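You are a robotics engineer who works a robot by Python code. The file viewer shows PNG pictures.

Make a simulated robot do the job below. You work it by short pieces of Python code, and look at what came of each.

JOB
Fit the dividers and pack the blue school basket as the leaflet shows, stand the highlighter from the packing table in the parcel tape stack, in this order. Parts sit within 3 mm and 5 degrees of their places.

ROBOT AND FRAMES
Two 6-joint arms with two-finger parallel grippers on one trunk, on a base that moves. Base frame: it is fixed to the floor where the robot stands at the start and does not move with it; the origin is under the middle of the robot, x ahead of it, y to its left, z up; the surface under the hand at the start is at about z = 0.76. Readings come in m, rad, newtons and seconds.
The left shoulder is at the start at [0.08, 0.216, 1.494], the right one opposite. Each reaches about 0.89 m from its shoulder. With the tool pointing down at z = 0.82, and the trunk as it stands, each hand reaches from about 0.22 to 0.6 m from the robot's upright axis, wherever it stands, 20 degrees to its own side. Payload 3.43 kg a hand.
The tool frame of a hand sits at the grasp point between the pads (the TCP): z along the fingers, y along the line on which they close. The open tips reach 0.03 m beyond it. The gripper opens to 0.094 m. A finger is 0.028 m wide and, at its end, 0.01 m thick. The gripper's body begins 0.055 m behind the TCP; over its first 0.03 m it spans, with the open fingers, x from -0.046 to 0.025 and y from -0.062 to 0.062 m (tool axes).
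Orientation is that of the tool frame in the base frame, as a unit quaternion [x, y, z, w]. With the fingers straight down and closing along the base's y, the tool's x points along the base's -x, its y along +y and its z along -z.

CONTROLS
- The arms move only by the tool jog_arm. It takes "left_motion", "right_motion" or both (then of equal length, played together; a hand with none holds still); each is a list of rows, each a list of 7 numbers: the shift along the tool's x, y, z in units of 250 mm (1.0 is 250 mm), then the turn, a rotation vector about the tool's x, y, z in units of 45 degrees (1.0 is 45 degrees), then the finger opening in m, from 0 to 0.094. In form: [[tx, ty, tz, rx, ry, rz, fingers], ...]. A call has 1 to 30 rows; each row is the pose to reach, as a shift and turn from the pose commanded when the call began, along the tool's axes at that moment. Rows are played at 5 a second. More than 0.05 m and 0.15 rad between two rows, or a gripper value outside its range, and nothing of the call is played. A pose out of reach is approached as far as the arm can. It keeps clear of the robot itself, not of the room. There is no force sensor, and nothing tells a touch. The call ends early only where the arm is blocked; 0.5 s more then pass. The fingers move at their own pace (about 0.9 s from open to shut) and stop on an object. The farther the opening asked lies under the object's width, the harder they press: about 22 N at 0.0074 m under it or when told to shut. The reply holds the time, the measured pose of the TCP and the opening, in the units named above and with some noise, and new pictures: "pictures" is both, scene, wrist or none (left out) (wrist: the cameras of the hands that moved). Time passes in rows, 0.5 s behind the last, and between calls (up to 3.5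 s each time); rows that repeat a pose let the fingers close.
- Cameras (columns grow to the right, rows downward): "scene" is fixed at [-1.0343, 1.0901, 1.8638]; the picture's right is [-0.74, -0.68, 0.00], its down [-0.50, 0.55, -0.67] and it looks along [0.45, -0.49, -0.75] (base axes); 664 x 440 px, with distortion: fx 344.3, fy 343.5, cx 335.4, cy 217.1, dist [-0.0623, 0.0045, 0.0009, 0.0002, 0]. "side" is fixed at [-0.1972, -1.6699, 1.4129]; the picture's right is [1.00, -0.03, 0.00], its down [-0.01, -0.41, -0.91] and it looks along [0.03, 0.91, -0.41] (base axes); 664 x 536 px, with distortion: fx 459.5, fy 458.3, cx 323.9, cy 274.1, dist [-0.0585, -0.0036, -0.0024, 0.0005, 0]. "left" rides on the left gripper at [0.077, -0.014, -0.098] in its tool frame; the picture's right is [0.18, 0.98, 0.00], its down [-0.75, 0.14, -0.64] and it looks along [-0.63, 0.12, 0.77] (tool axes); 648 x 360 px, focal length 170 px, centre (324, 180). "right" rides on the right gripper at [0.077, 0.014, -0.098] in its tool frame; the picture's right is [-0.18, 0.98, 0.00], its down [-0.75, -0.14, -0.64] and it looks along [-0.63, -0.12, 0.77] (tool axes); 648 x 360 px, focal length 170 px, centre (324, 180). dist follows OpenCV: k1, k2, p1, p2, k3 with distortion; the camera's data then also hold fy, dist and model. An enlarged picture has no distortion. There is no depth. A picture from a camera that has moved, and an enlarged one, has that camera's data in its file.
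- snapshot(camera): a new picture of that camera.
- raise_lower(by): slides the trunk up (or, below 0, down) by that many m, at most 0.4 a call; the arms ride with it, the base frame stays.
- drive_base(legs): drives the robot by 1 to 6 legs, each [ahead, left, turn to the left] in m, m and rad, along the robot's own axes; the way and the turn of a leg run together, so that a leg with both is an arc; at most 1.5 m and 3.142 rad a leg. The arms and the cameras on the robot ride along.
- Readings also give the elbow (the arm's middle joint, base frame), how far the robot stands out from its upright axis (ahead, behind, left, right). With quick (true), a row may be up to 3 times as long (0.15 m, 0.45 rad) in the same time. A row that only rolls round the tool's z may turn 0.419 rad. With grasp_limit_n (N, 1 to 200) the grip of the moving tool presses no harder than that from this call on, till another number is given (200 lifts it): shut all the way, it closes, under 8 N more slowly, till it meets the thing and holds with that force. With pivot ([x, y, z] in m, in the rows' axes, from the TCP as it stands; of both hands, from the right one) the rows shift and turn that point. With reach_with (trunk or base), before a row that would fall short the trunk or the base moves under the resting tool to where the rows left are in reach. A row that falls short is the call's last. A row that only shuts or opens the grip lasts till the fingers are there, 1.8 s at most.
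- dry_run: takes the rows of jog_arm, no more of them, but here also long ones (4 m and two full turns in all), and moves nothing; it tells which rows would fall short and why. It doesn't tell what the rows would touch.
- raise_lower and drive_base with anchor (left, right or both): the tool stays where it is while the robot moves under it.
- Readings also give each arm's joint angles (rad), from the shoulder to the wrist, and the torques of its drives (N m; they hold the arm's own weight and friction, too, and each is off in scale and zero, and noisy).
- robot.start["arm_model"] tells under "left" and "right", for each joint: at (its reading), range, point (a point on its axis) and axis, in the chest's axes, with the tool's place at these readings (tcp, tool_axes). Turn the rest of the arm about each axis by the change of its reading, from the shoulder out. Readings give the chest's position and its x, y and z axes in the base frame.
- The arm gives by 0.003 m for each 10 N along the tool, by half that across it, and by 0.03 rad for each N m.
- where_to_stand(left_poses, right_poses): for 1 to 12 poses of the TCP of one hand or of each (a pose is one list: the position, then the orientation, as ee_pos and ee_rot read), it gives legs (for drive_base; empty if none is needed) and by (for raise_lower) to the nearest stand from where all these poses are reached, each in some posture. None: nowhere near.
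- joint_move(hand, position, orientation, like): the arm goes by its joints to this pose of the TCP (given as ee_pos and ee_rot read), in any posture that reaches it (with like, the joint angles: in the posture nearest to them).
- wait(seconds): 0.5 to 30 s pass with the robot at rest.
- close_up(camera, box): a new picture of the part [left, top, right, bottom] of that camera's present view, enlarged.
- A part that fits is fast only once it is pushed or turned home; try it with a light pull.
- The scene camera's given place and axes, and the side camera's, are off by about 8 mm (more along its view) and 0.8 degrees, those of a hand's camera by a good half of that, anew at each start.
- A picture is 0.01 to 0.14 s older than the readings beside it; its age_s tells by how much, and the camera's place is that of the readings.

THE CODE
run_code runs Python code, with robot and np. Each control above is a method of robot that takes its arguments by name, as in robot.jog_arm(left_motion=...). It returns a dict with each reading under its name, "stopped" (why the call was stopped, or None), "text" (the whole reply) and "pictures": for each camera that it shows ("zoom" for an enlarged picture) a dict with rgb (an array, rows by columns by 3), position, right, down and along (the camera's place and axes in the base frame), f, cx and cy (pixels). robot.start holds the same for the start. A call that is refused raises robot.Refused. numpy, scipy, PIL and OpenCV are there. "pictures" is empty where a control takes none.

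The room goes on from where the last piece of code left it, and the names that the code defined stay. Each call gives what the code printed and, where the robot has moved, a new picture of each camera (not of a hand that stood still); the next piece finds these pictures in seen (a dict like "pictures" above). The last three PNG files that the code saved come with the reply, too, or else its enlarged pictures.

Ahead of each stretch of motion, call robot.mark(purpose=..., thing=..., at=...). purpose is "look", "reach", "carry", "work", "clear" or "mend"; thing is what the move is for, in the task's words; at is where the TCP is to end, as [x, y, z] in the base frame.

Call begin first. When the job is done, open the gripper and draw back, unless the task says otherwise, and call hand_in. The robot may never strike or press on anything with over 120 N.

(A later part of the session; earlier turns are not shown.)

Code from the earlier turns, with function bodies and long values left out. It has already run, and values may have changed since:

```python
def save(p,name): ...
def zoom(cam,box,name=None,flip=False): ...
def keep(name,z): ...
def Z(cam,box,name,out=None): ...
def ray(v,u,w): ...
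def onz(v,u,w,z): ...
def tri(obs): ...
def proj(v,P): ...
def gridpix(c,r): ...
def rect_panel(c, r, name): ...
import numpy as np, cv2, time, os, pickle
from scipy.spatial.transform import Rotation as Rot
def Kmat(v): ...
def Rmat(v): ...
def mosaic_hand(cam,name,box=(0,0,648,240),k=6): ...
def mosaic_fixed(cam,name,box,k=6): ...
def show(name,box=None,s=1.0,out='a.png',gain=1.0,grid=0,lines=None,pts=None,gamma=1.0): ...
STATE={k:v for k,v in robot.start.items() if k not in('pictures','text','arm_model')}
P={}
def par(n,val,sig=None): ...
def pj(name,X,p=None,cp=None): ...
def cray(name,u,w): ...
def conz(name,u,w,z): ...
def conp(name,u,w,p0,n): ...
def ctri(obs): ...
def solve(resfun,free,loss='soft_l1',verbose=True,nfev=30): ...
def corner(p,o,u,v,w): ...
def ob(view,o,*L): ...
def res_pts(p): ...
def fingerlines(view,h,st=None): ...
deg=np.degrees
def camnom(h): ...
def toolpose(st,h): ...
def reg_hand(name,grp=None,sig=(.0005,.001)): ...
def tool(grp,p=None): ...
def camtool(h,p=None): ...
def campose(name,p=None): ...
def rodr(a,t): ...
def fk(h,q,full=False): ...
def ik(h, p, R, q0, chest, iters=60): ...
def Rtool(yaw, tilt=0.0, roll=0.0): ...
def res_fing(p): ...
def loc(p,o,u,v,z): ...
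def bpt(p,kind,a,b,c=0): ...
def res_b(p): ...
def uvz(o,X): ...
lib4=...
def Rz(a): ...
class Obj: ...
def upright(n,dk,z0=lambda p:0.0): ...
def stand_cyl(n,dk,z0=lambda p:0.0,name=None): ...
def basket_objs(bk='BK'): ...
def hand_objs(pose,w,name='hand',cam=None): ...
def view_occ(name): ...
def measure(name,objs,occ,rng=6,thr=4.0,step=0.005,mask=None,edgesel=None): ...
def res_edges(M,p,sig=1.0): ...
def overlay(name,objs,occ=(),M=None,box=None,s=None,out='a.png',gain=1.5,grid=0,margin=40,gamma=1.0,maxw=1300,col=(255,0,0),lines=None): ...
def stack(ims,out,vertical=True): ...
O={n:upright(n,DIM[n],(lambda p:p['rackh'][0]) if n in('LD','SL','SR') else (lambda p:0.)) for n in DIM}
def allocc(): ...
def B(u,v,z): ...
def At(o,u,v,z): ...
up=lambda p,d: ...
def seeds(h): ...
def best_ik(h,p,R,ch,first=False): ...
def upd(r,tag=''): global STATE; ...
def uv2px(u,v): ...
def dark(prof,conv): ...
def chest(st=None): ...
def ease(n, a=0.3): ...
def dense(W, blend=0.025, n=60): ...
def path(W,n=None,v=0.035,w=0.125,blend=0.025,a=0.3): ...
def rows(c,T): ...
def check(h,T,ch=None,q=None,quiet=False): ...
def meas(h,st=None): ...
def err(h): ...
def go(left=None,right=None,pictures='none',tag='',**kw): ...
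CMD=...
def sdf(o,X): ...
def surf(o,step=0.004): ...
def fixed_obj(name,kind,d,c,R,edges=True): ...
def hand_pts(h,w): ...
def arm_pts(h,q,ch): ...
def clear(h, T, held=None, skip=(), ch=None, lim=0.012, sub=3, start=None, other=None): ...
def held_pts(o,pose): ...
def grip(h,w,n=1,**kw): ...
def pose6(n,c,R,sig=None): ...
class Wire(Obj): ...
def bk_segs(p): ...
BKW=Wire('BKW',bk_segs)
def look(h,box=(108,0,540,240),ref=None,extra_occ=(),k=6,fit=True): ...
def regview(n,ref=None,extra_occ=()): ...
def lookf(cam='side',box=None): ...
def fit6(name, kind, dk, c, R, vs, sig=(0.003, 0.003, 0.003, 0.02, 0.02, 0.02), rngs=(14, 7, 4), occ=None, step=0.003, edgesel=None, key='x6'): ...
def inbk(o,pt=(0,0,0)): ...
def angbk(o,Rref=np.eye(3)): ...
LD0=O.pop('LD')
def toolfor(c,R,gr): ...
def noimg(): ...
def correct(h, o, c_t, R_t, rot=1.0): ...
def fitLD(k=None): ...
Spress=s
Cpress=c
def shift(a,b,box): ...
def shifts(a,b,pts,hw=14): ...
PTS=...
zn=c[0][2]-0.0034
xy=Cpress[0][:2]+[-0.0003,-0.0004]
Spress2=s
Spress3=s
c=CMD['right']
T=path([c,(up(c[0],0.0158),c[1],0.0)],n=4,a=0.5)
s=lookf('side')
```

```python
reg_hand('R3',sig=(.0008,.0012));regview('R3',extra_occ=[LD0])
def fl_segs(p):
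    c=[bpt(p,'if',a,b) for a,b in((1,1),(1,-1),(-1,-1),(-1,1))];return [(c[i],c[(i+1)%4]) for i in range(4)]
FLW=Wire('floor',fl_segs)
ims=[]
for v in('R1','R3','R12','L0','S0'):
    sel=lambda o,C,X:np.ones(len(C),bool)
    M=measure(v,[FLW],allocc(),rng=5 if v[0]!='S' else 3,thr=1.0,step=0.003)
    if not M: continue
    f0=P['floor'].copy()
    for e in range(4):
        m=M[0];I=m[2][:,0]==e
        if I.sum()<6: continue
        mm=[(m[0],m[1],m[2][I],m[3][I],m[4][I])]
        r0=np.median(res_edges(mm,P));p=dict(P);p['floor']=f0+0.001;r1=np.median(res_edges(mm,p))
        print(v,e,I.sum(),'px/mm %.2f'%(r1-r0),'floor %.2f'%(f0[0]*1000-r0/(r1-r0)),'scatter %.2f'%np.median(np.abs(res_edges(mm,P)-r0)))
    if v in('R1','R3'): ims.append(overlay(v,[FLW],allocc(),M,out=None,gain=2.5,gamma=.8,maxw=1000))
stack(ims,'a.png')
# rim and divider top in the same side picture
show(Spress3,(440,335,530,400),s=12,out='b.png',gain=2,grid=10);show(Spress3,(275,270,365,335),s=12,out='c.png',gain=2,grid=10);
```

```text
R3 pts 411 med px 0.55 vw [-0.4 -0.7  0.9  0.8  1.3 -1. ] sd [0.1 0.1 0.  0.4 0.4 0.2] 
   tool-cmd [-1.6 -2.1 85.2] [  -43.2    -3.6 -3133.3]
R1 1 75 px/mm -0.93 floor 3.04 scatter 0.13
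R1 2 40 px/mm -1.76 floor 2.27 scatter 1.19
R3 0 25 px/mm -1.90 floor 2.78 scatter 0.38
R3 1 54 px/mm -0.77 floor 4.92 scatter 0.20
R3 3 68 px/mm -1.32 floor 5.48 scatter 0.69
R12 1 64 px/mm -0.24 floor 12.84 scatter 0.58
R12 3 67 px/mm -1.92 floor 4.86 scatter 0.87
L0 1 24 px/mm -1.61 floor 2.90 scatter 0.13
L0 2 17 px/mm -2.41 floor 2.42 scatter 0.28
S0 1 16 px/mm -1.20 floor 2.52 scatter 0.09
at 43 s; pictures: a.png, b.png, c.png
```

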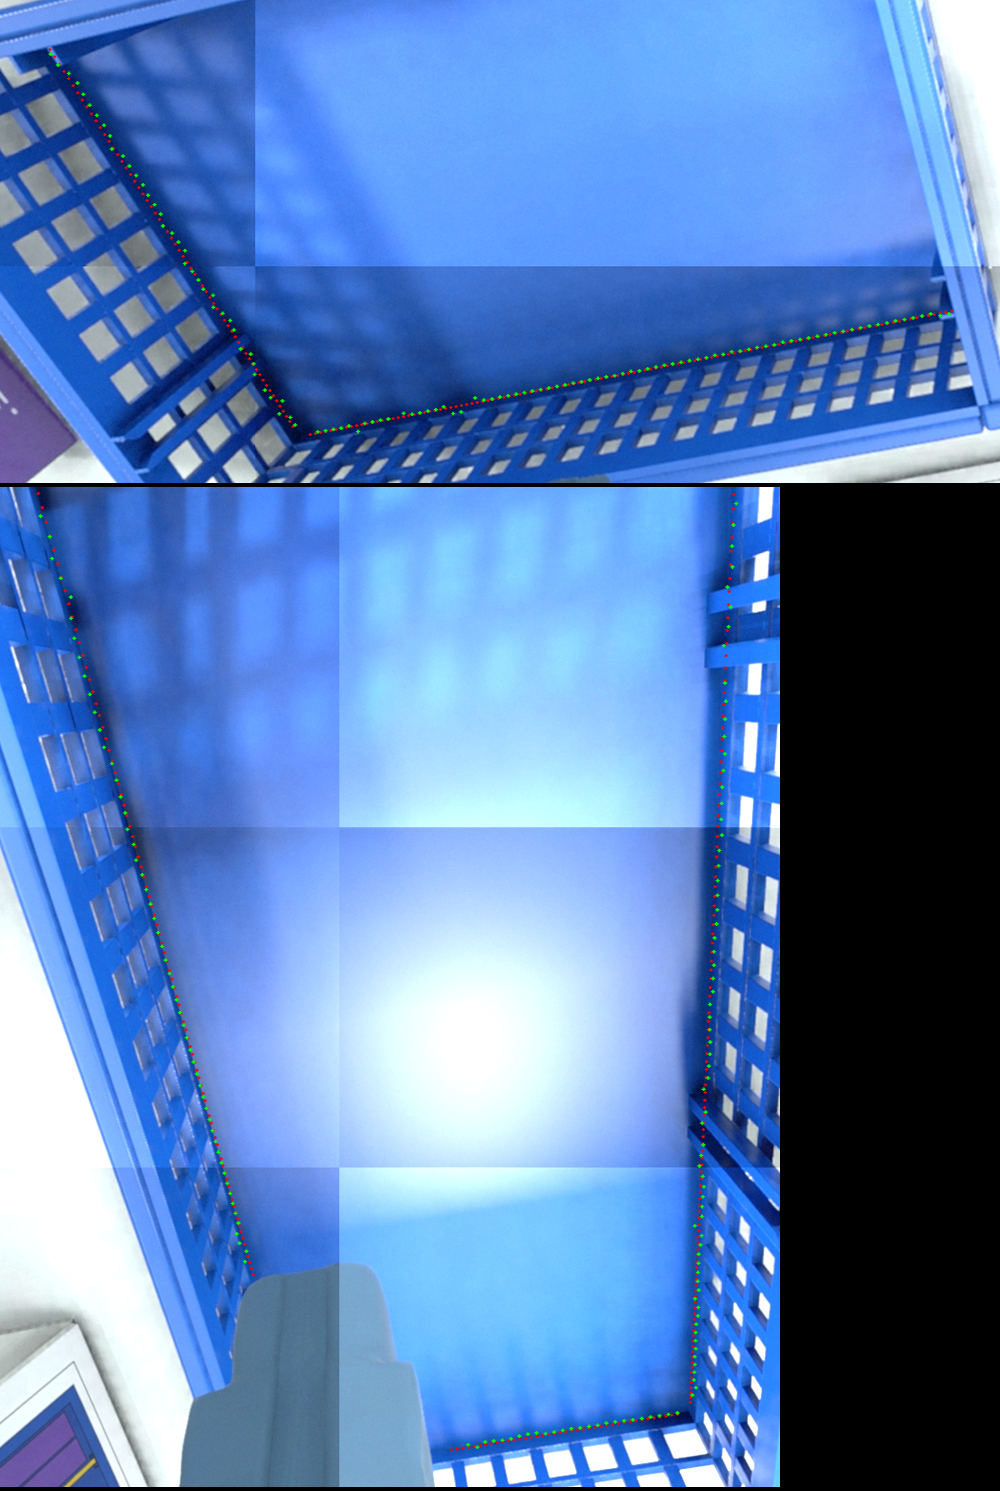

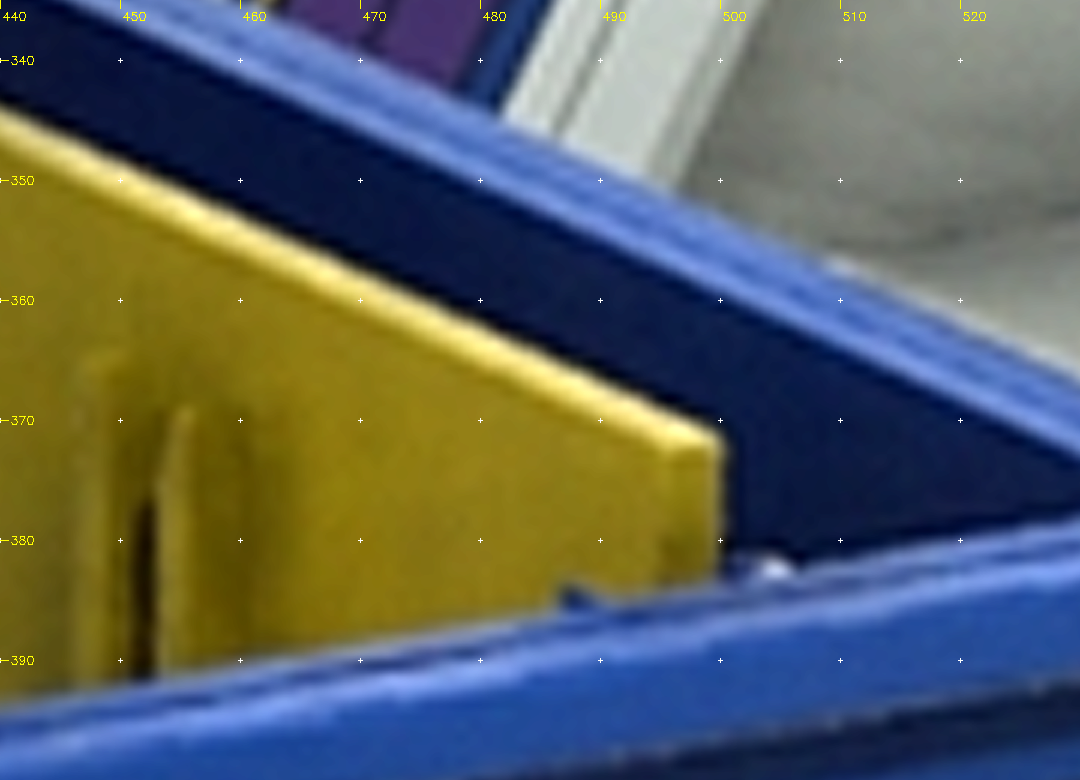

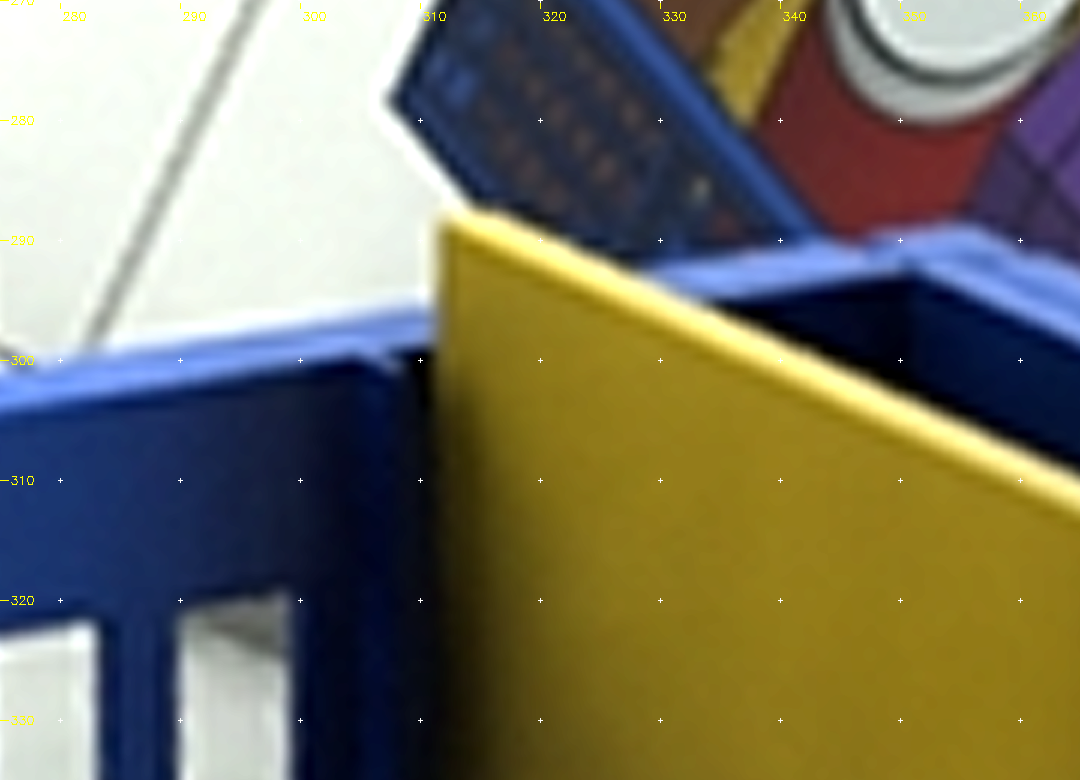

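```python
P['floor']=np.array([0.0025]);P['BK0']=P['BK'].copy()
exec(lib4.replace("mk((0.087,-0.0164*(1 if cam=='left' else -1),-0.11),(0.036,0.036,0.036))","mk((0.087,-0.0164*(1 if cam=='left' else -1),-0.11),(0.052,0.04,0.05))").split('def hand_objs')[1].split('def view_occ')[0].join(['def hand_objs','']))
def inbasket(name,kind,dk,u,v,z,Rl=np.eye(3)):
    return Obj(name,kind,lambda p:p[dk],lambda p:(loc(p,'BK',u,v,z),Rz(p['BK'][2])@Rl))
def adopt(o,name=None):
    c,R=o.posef(P);u,v,z=uvz('BK',c);Rl=Rz(P['BK'][2]).T@R
    return Obj(name or o.name,o.kind,o.dimf,lambda p:(loc(p,'BK',u,v,z),Rz(p['BK'][2])@Rl))
O['LD']=inbasket('LD','box','dLD',0,-0.0332,0.0025+0.04)
blocks=[Obj('blk','box',lambda p:(0.042,0.04,0.022),lambda p,c=loc(P,n_,0.004 if n_=='LD' else 0,0,0.011):(c,Rz(P['RK'][2])),edges=False) for n_ in('LD','SL','SR')]
c=CMD['right']
seat=(up(c[0],-0.003),c[1],0.0)
gR=At('SR',0,0,0.837);RgR=Rtool(deg(P['SR'][2])-180)
gL=At('SL',0,0,0.837);RgL=Rtool(deg(P['SL'][2])-180)
st=(seat[0],seat[1],0.02)
TR_=path([st,(up(seat[0],0.07),seat[1],0.022),(up(gR,0.075),RgR,0.026),(gR,RgR,0.026)],blend=0.022)
TL_=path([CMD['left'],(up(gL,0.07),RgL,0.026),(gL,RgL,0.026)],n=len(TR_)+2,blend=0.025)
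TR_=path([st,(up(seat[0],0.07),seat[1],0.022),(up(gR,0.075),RgR,0.026),(gR,RgR,0.026)],n=len(TL_),blend=0.022)
clear('right',TR_,start=st);clear('left',TL_)
for T in(TR_,TL_):
    r_=np.array(rows(T[0],T));print(np.linalg.norm(np.diff(r_[:,:3],axis=0),axis=1).max()*.25,np.linalg.norm(np.diff(r_[:,3:6],axis=0),axis=1).max()*np.pi/4)
```

```text
right 15 rows; joint margin 0.35 ik err 0.0000 max step 0.15 end [ 20 -19  98   0 -79  70]
   {('finger', 'LD'): (7.8, 0.3), ('finger', 'wl'): (4.8, 0.3), ('finger', 'rl'): (4.8, 0.3), ('finger', 'SR'): (11.2, 12.7)}
left 15 rows; joint margin 0.15 ik err 0.0000 max step 0.11 end [-31 -15  95   0 -80 -59]
   {('finger', 'SL'): (11.3, 14.0)}
0.032585156559034704 0.002661913554511918
0.030126287583374285 0.1355925758368424
at 43 s; pictures: none, as the robot has not moved
```

```python
go(right=[seat],tag='LD seat')
robot.mark(purpose='clear',thing='long divider',at=up(seat[0],0.07).tolist())
grip('right',0.02)
robot.mark(purpose='reach',thing='short dividers',at=gR.tolist())
go(left=TL_,right=TR_,tag='S reach')
nr=look('right');nl=look('left');s=lookf('side')
def track_bk(vs,extra=(),occ=None):
    ref=[o for o in O.values() if o.name!='HL']+[BKW];occ=allocc()+list(extra)
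    b0=P['BK'].copy()
    for rng in(6,3):
        M=sum([measure(v,ref,occ,rng=rng,step=0.005) for v in vs],[])
        sd=solve(lambda p:res_edges(M,p,1.3),['BK']+['vw_'+v for v in vs],loss='cauchy',verbose=False)
    print('BK',(P['BK']*1000).round(1),'moved',((P['BK']-b0)*1000).round(1),'sd',(sd['BK']*1000).round(1),[(m[0],len(m[2]),round(float(np.median(np.abs(res_edges([m],P)))),2)) for m in M if m[1] is BKW])
    return M
M=track_bk([nr,nl,s])
for h,n_,k in(('right',nr,'SR'),('left',nl,'SL')):
    t,R=tool(n_);c,Ro=O[k].posef(P);print(k,'in tool',R.T@(c-t)*1000,Rot.from_matrix(R.T@Ro).as_euler('xyz',degrees=True))
overlay(nl,list(O.values())+[BKW],allocc(),box=(0,0,2592,1440),out='a.png');overlay(nr,list(O.values())+[BKW],allocc(),box=(0,0,2592,1440),out='b.png');overlay(s,[O['LD'],BKW],allocc(),out='c.png');
```

```text
right t 43.9 pos [0.7179, 0.1748, 0.8418] err [-0.2 -0.1  1. ] [-1.3  1.5  2.5] w 0.0078 chest z 1.493
>> right joints allow a turn about the tool's z of: [1.222, -4.712]
right t 44.6 pos [0.7184, 0.1742, 0.8401] err [ 0.3 -0.7 -0.7] [-1.3  1.5  2.5] w 0.02 chest z 1.4935
>> right joints allow a turn about the tool's z of: [1.222, -4.712]
left t 48.0 pos [0.4837, 0.3631, 0.8379] err [-1.6  1.1  0.9] [-0.1  2.8  3.1] w 0.0262 chest z 1.4935
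right t 48.0 pos [0.5146, -0.0138, 0.8369] err [-0.1  1.2 -0.1] [-1.5  1.4  2.4] w 0.0248 chest z 1.4935
>> left joints allow a turn about the tool's z of: [1.92, -4.014]
>> right joints allow a turn about the tool's z of: [1.745, -4.189]
R24 cam-vs-ee [-0.3  0.1 -0.4] [ 2.4 -0.9  0.4]
R24 pts 142 med px 0.86 vw [ 0.3  0.1  0.2  1.7  1.4 -0.8] sd [0.  0.1 0.1 0.9 0.8 0.7] 
   tool-cmd [ 0.1  1.3 -0.1] [1.4 2.3 1.8]
L25 cam-vs-ee [ 0.5 -1.3 -0.9] [ 3.6 -0.8 -3.4]
L25 pts 263 med px 0.61 vw [-0.2  0.8  1.2  0.2 -1.5 -0.8] sd [0.  0.  0.1 0.6 0.4 0.3] 
   tool-cmd [-1.5  1.2  1.7] [1.9 0.9 0.6]
BK [ 683.9  174.5 1650.6] moved [-0.5  1.  -3.1] sd [0.2 0.1 1.5] [('R24', 5, 0.33), ('L25', 18, 0.12), ('S26', 121, 0.28)]
SR in tool [-1.1143 -0.0555 31.314 ] [179.8406   0.0309   0.1788]
SL in tool [-1.3849  1.4072 33.1563] [179.9468  -0.1892   0.0415]
at 48 s; pictures: scene, right, left, side, a.png, b.png, c.png
```

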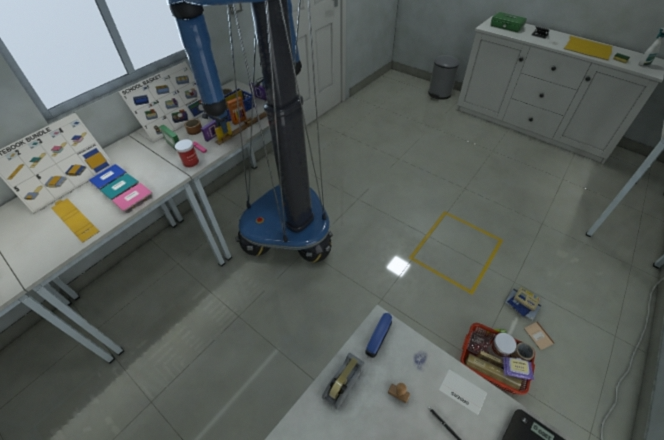

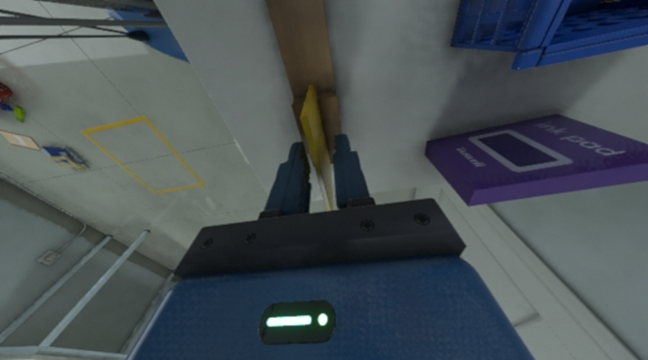

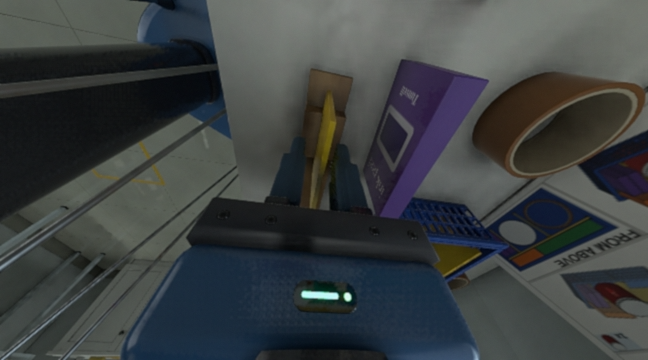

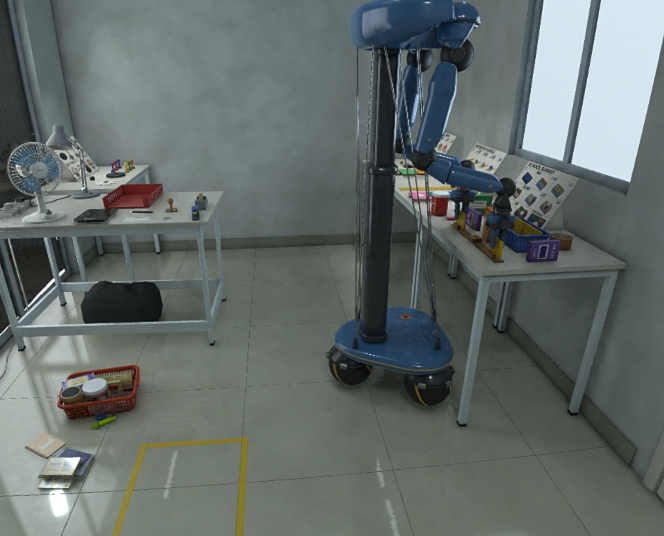

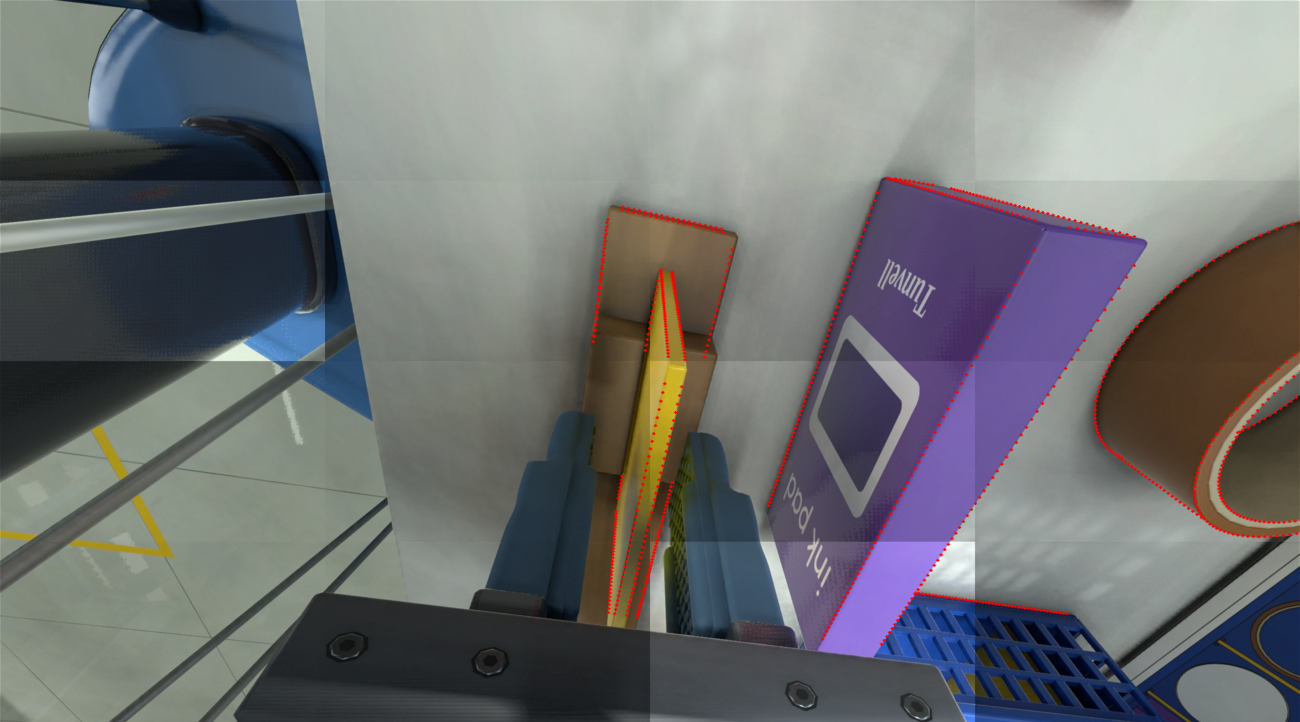

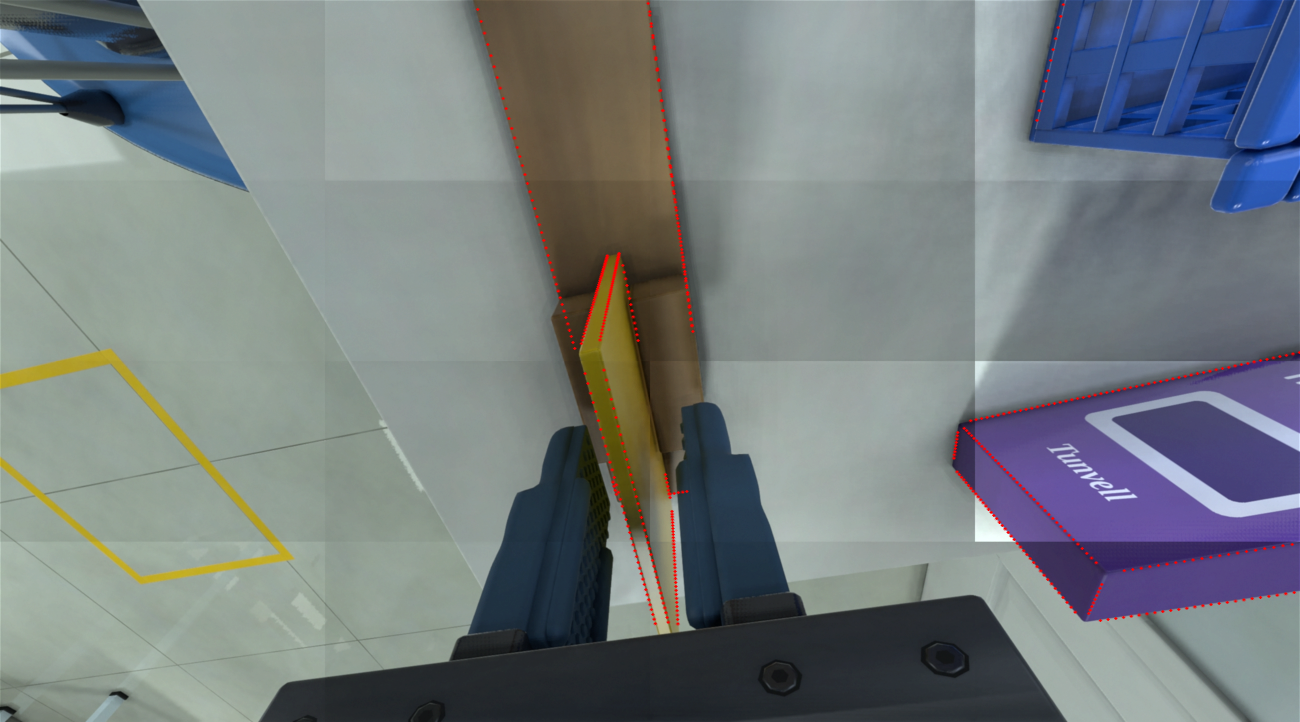

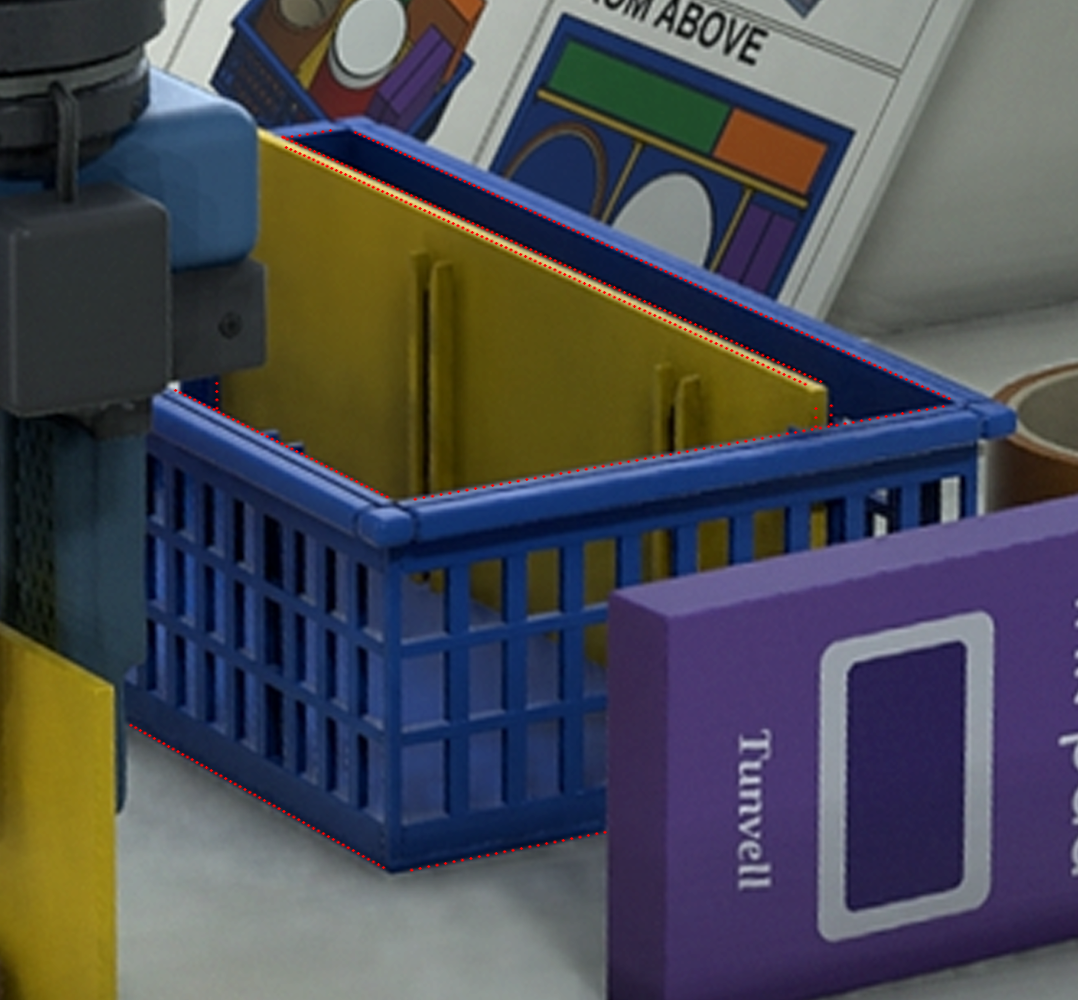

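```python
be=deg(P['BK'][2])-90
def grasp_rel(o,n_,center_y=True):
    t,R=tool(n_);c,Ro=o.posef(P);g=R.T@(c-t);Rr=R.T@Ro
    if center_y:
        g[1]=0
        # the pads square the part: take its thin axis along the tool's y
        i=np.argmax(np.abs(Rr[1]));a=Rr[:,i];b=np.array([0,np.sign(a[1]),0]);v=np.cross(a,b);Rr=Rot.from_rotvec(v).as_matrix()@Rr
    return g,Rr
def heldobj(o,gr,pose): return Obj(o.name,o.kind,o.dimf,lambda p:(pose[0]+pose[1]@gr[0],pose[1]@gr[1]))
def snapR(R):
    # nearest orientation square to the basket
    L=Rz(P['BK'][2]).T@R;return Rz(P['BK'][2])@np.round(L)
SR0=O.pop('SR');GS=grasp_rel(SR0,nr);HP=surf(heldobj(SR0,GS,(np.zeros(3),np.eye(3))))
Rt=snapR(Rtool(be)@GS[1]);VC=0.0167
hov,Rp=toolfor(B(P['gu'][0],VC,0.847+0.04),Rt,GS)
c=CMD['right'];c=(c[0],c[1],0.0)
W=[c,(up(c[0],0.10),c[1],0.0),(up(hov,0.022),Rp,0.0),(hov,Rp,0.0)]
T=path(W,blend=0.015,a=0.35,v=0.03)
T=[(up(c[0],0.004),c[1],0.0)]+T
clear('right',T,held=HP,start=c);print([round(t[0][2],3) for t in T])
r=grip('right',0.0)
if 0.006<r['right_width']<0.01:
    robot.mark(purpose='carry',thing='short divider',at=up(hov,-0.0845).tolist())
    go(right=T,tag='SR carry')
    n=look('right',(108,0,540,240));s=lookf('side')
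    overlay(n,[heldobj(SR0,GS,tool(n)),O['LD'],BKW],allocc(),box=(500,0,2100,1400),out='a.png',grid=100)
    overlay(s,[heldobj(SR0,GS,tool(n)),O['LD'],BKW],allocc(),out='b.png')
```

```text
right 19 rows; joint margin 0.27 ik err 0.0000 max step 0.11 end [ -4   3  92   0 -95   4]
   {('held', 'RK'): (1.6, 0.3), ('held', 'blk'): (-10.9, 0.3), ('held', 'table'): (6.9, 0.3), ('held', 'LD'): (4.8, 19.0)}
[np.float64(0.841), np.float64(0.848), np.float64(0.864), np.float64(0.886), np.float64(0.913), np.float64(0.937), np.float64(0.937), np.float64(0.938), np.float64(0.938), np.float64(0.938), np.float64(0.939), np.float64(0.939), np.float64(0.939), np.float64(0.939), np.float64(0.94), np.float64(0.94), np.float64(0.939), np.float64(0.929), np.float64(0.918)]
right t 48.7 pos [0.5147, -0.0137, 0.8372] err [0.  1.3 0.2] [-1.5  1.4  2.4] w 0.0076 chest z 1.4935
>> right joints allow a turn about the tool's z of: [1.745, -4.189]
right t 53.0 pos [0.6726, 0.1004, 0.9181] err [ 0.6  1.  -0.2] [ 4.  -1.3 -1.7] w 0.0076 chest z 1.4935
>> right joints allow a turn about the tool's z of: [2.793, -2.967]
R27 cam-vs-ee [-0.2 -0.1 -0.3] [-2.4  3.5 -0.4]
R27 pts 403 med px 0.75 vw [ 0.1 -0.6  0.6  2.   0.   0.4] sd [0.1 0.1 0.  0.4 0.5 0.2] 
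   tool-cmd [0.6 0.3 0.2] [ 4.9  0.4 -1.5]
at 53 s; pictures: scene, right, side, a.png, b.png
```

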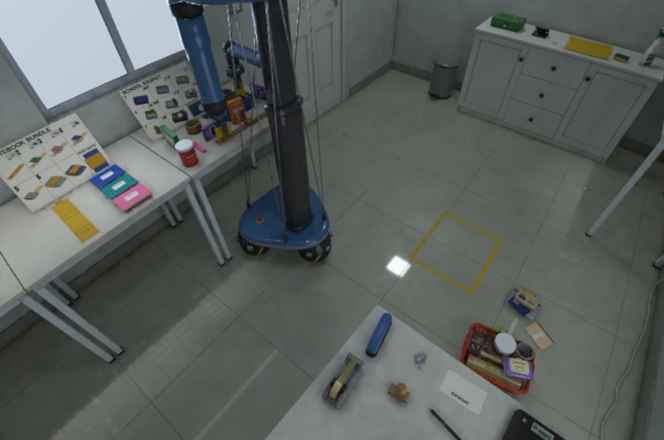

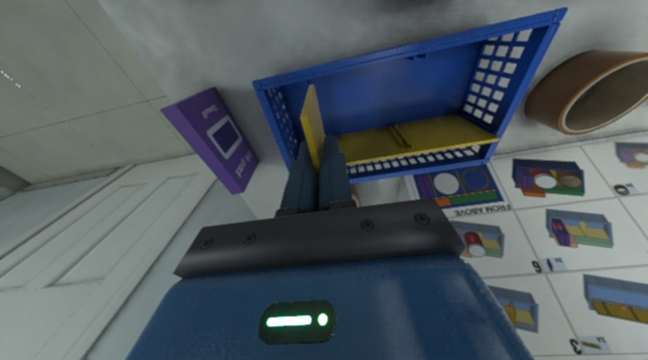

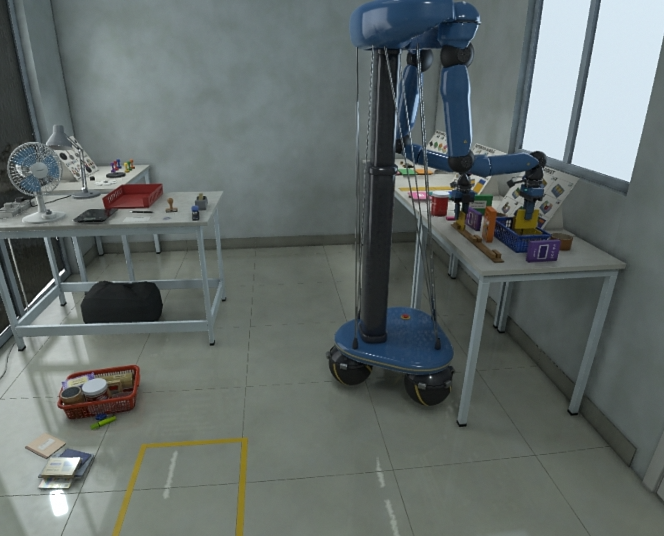

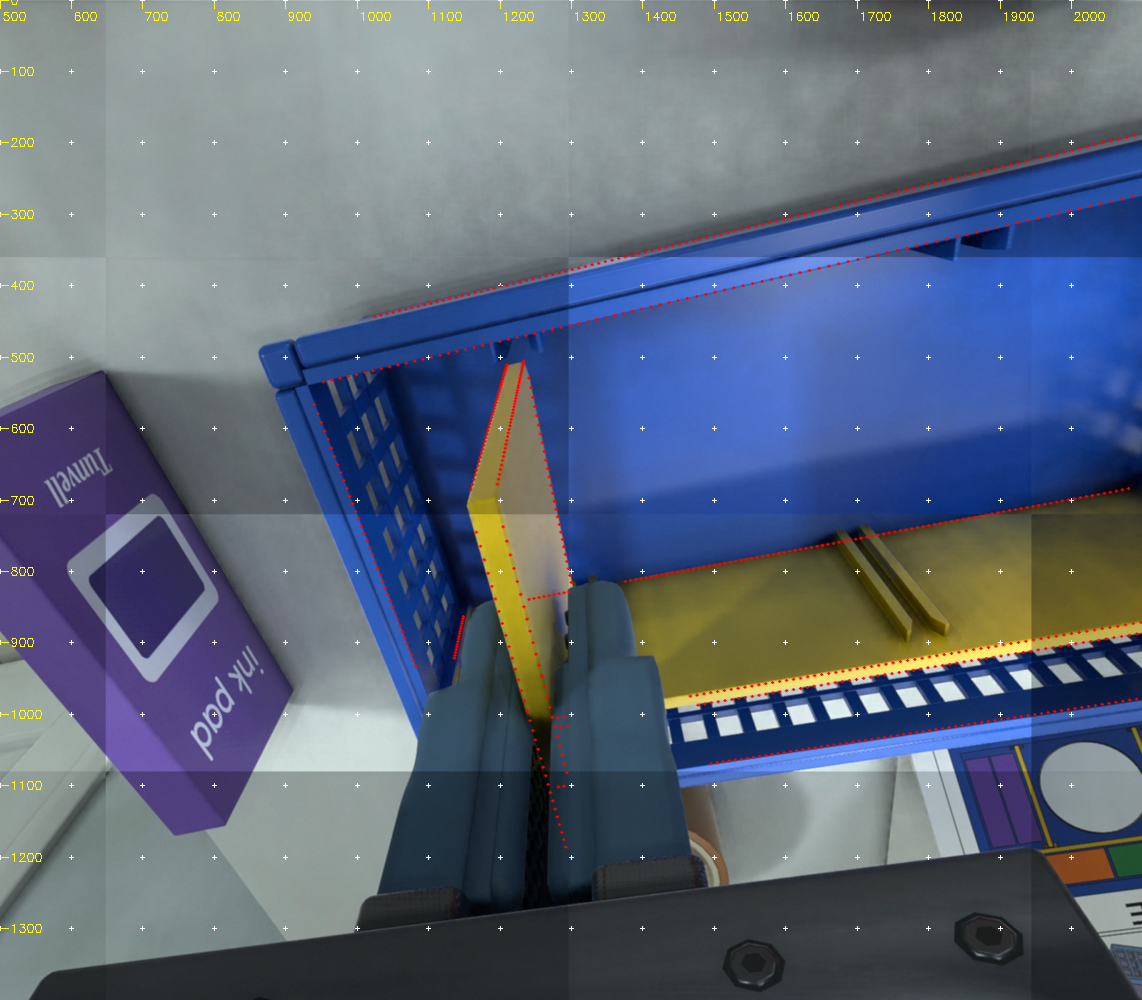

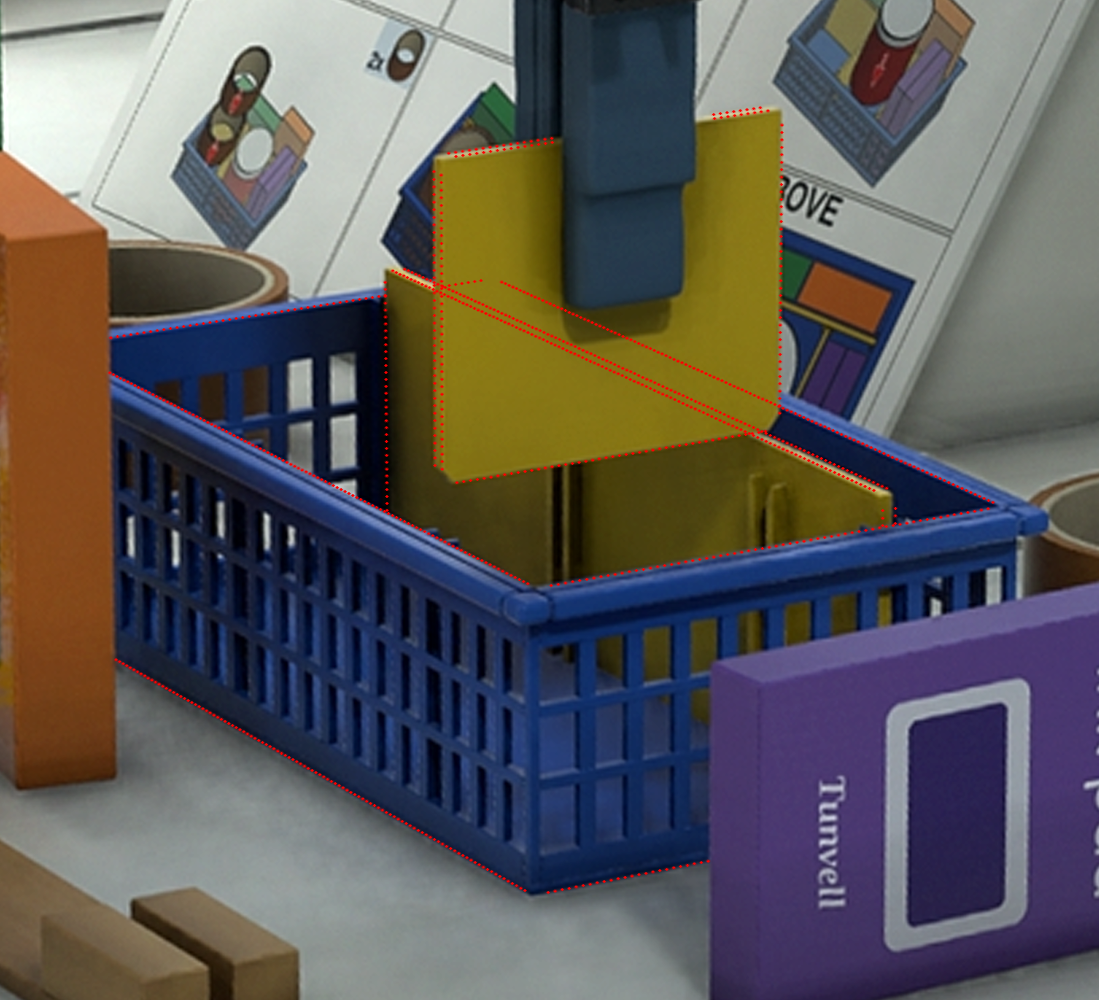

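```python
def ribpts(ldo=None):
    pts={}
    for a in(0,1):
        for b in(-1,1):
            for c in(0,1): pts[('gn',a,b,c)]=bpt(P,'gn',a,b,c)
    return pts
pp=pj(n,np.array(list(ribpts().values())))
a=show(n,(1120,390,1320,560),s=4,out=None,gain=2.2,gamma=.8,grid=20,pts=pp)
b=show(n,(1770,220,1970,390),s=4,out=None,gain=2.2,gamma=.8,grid=20,pts=pp)
ldr=[B(u,-0.0332+0.0018+d,0.8338) for u in(.0189,.0291,-.069,-.0792) for d in(0,.004)]
c_=show(n,(1700,820,1900,940),s=4,out=None,gain=2.2,gamma=.8,grid=20,pts=pj(n,np.array(ldr)))
d_=show(s,(400,330,520,402),s=6.6,out=None,gain=2.2,gamma=.8,grid=20,pts=pj(s,np.array(ldr)))
stack([stack([a,b],None,False),stack([c_,d_],None,False)],'a.png');
```

```text
at 53 s; pictures: a.png
```

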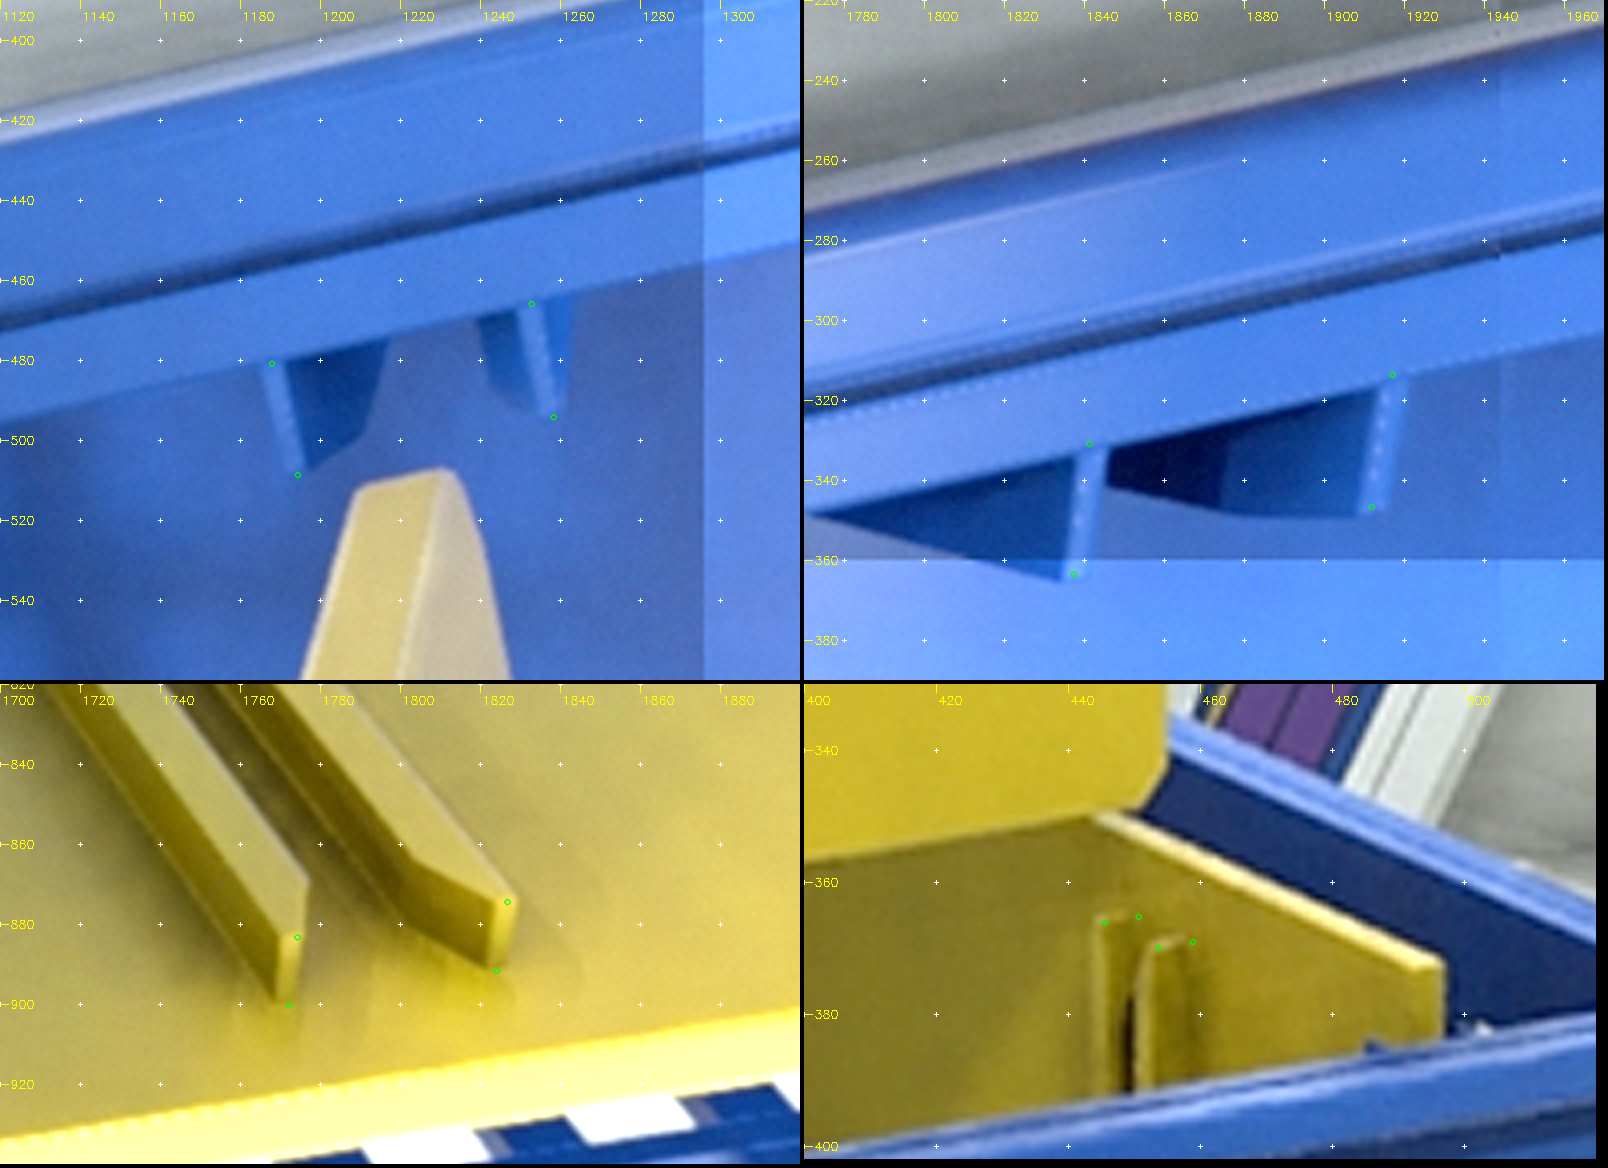

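```python
def fitheld(o0,gr,n,vs,dk,sig=(.002,.002,.002,.02,.02,.02),**kw):
    t,R=tool(n);o,M=fit6(o0.name,o0.kind,dk,t+R@gr[0],R@gr[1],vs,sig=sig,**kw)
    c,Ro=o.posef(P);print('  in tool',(R.T@(c-t)*1000).round(1),'was',(gr[0]*1000).round(1),'centre uvz',inbk(o).round(1),'ang',deg(Rot.from_matrix(Rz(P['BK'][2]).T@Ro@snapR(Ro).T@Rz(P['BK'][2])).as_rotvec()).round(2))
    return o,M
def ends(o,hl,hh):
    for u in(-1,1): print('  bottom end',inbk(o,(u*hl,0,-hh)).round(1),'top',inbk(o,(u*hl,0,hh)).round(1))
o,M=fitheld(SR0,GS,n,[n,s],'dS');ends(o,.047,.04)
c0,R0_=o.posef(P)
w1=correct('right',o,B(P['gu'][0],VC+0.0003,c0[2]-0.002),snapR(R0_),rot=0.7)
print((w1[0]-CMD['right'][0])*1000,Rot.from_matrix(w1[1]@CMD['right'][1].T).as_rotvec()*1000)
dz=c0[2]-0.002-(P['tz'][0]+0.0025+0.04)
T=[w1]+path([w1,(up(w1[0],-0.035),w1[1],0.0)],n=6,a=0.5)
go(right=T,tag='SR enter');print(STATE['right_joint torques'],dz)
n=look('right',(216,0,432,180));s=lookf('side')
o,M=fitheld(SR0,GS,n,[n,s],'dS');ends(o,.047,.04)
a=overlay(n,[o,BKW],allocc(),M,box=(300,0,1000,1000),out=None,gain=2);b=overlay(s,[o,BKW],allocc()+[o],M,out=None,maxw=900);stack([a,b],'a.png',False);
```

```text
SR [('R27', 91, 0.48), ('S28', 138, 0.54)] shift [ 0.5  0.   0.1 -0.1 -4.2 -5.9] sd [0.1 0.1 0.1 0.9 2.3 2.2]
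  in tool [-0.6 -0.  31.2] was [-1.1  0.  31.3] centre uvz [-73.5  16.6 127.5] ang [ 0.24 -0.28 -0.42]
  bottom end [-73.6 -30.3  87.3] top [-74.  -30.6 167.3]
  bottom end [-72.9  63.7  87.7] top [-73.3  63.4 167.7]
[-0.5029 -0.3024 -2.0028] [-3.223  -3.2176  5.1542]
right t 54.6 pos [0.672, 0.1006, 0.8818] err [0.5 1.5 0.5] [ 1.4 -2.3  1.1] w 0.0076 chest z 1.4935
>> right joints allow a turn about the tool's z of: [2.793, -2.967]
[0.99, 12.27, -0.53, 6.23, 0.0, 0.0, -0.02] 0.08298006404669223
R29 cam-vs-ee [-1.5 -1.3 -1.6] [-2.9  1.3  0.7]
R29 pts 132 med px 0.91 vw [ 1.  -0.6  1.5  0.8  5.4  1.5] sd [0.1 0.1 0.1 0.6 0.7 0.6] 
   tool-cmd [0.8 0.2 1.2] [0.8 3.8 3. ]
SR [('R29', 70, 0.34), ('S30', 91, 0.51)] shift [ 0.5 -0.2  0.6  1.5 -1.8 -2. ] sd [0.1 0.1 0.2 0.9 3.  2.8]
  in tool [-0.6  0.2 30.7] was [-1.1  0.  31.3] centre uvz [-73.8  16.9  92. ] ang [0.15 0.22 0.35]
  bottom end [-73.7 -30.   51.9] top [-73.4 -30.2 131.9]
  bottom end [-74.3  64.   52.1] top [-74.   63.8 132.1]
at 55 s; pictures: scene, right, side, a.png
```

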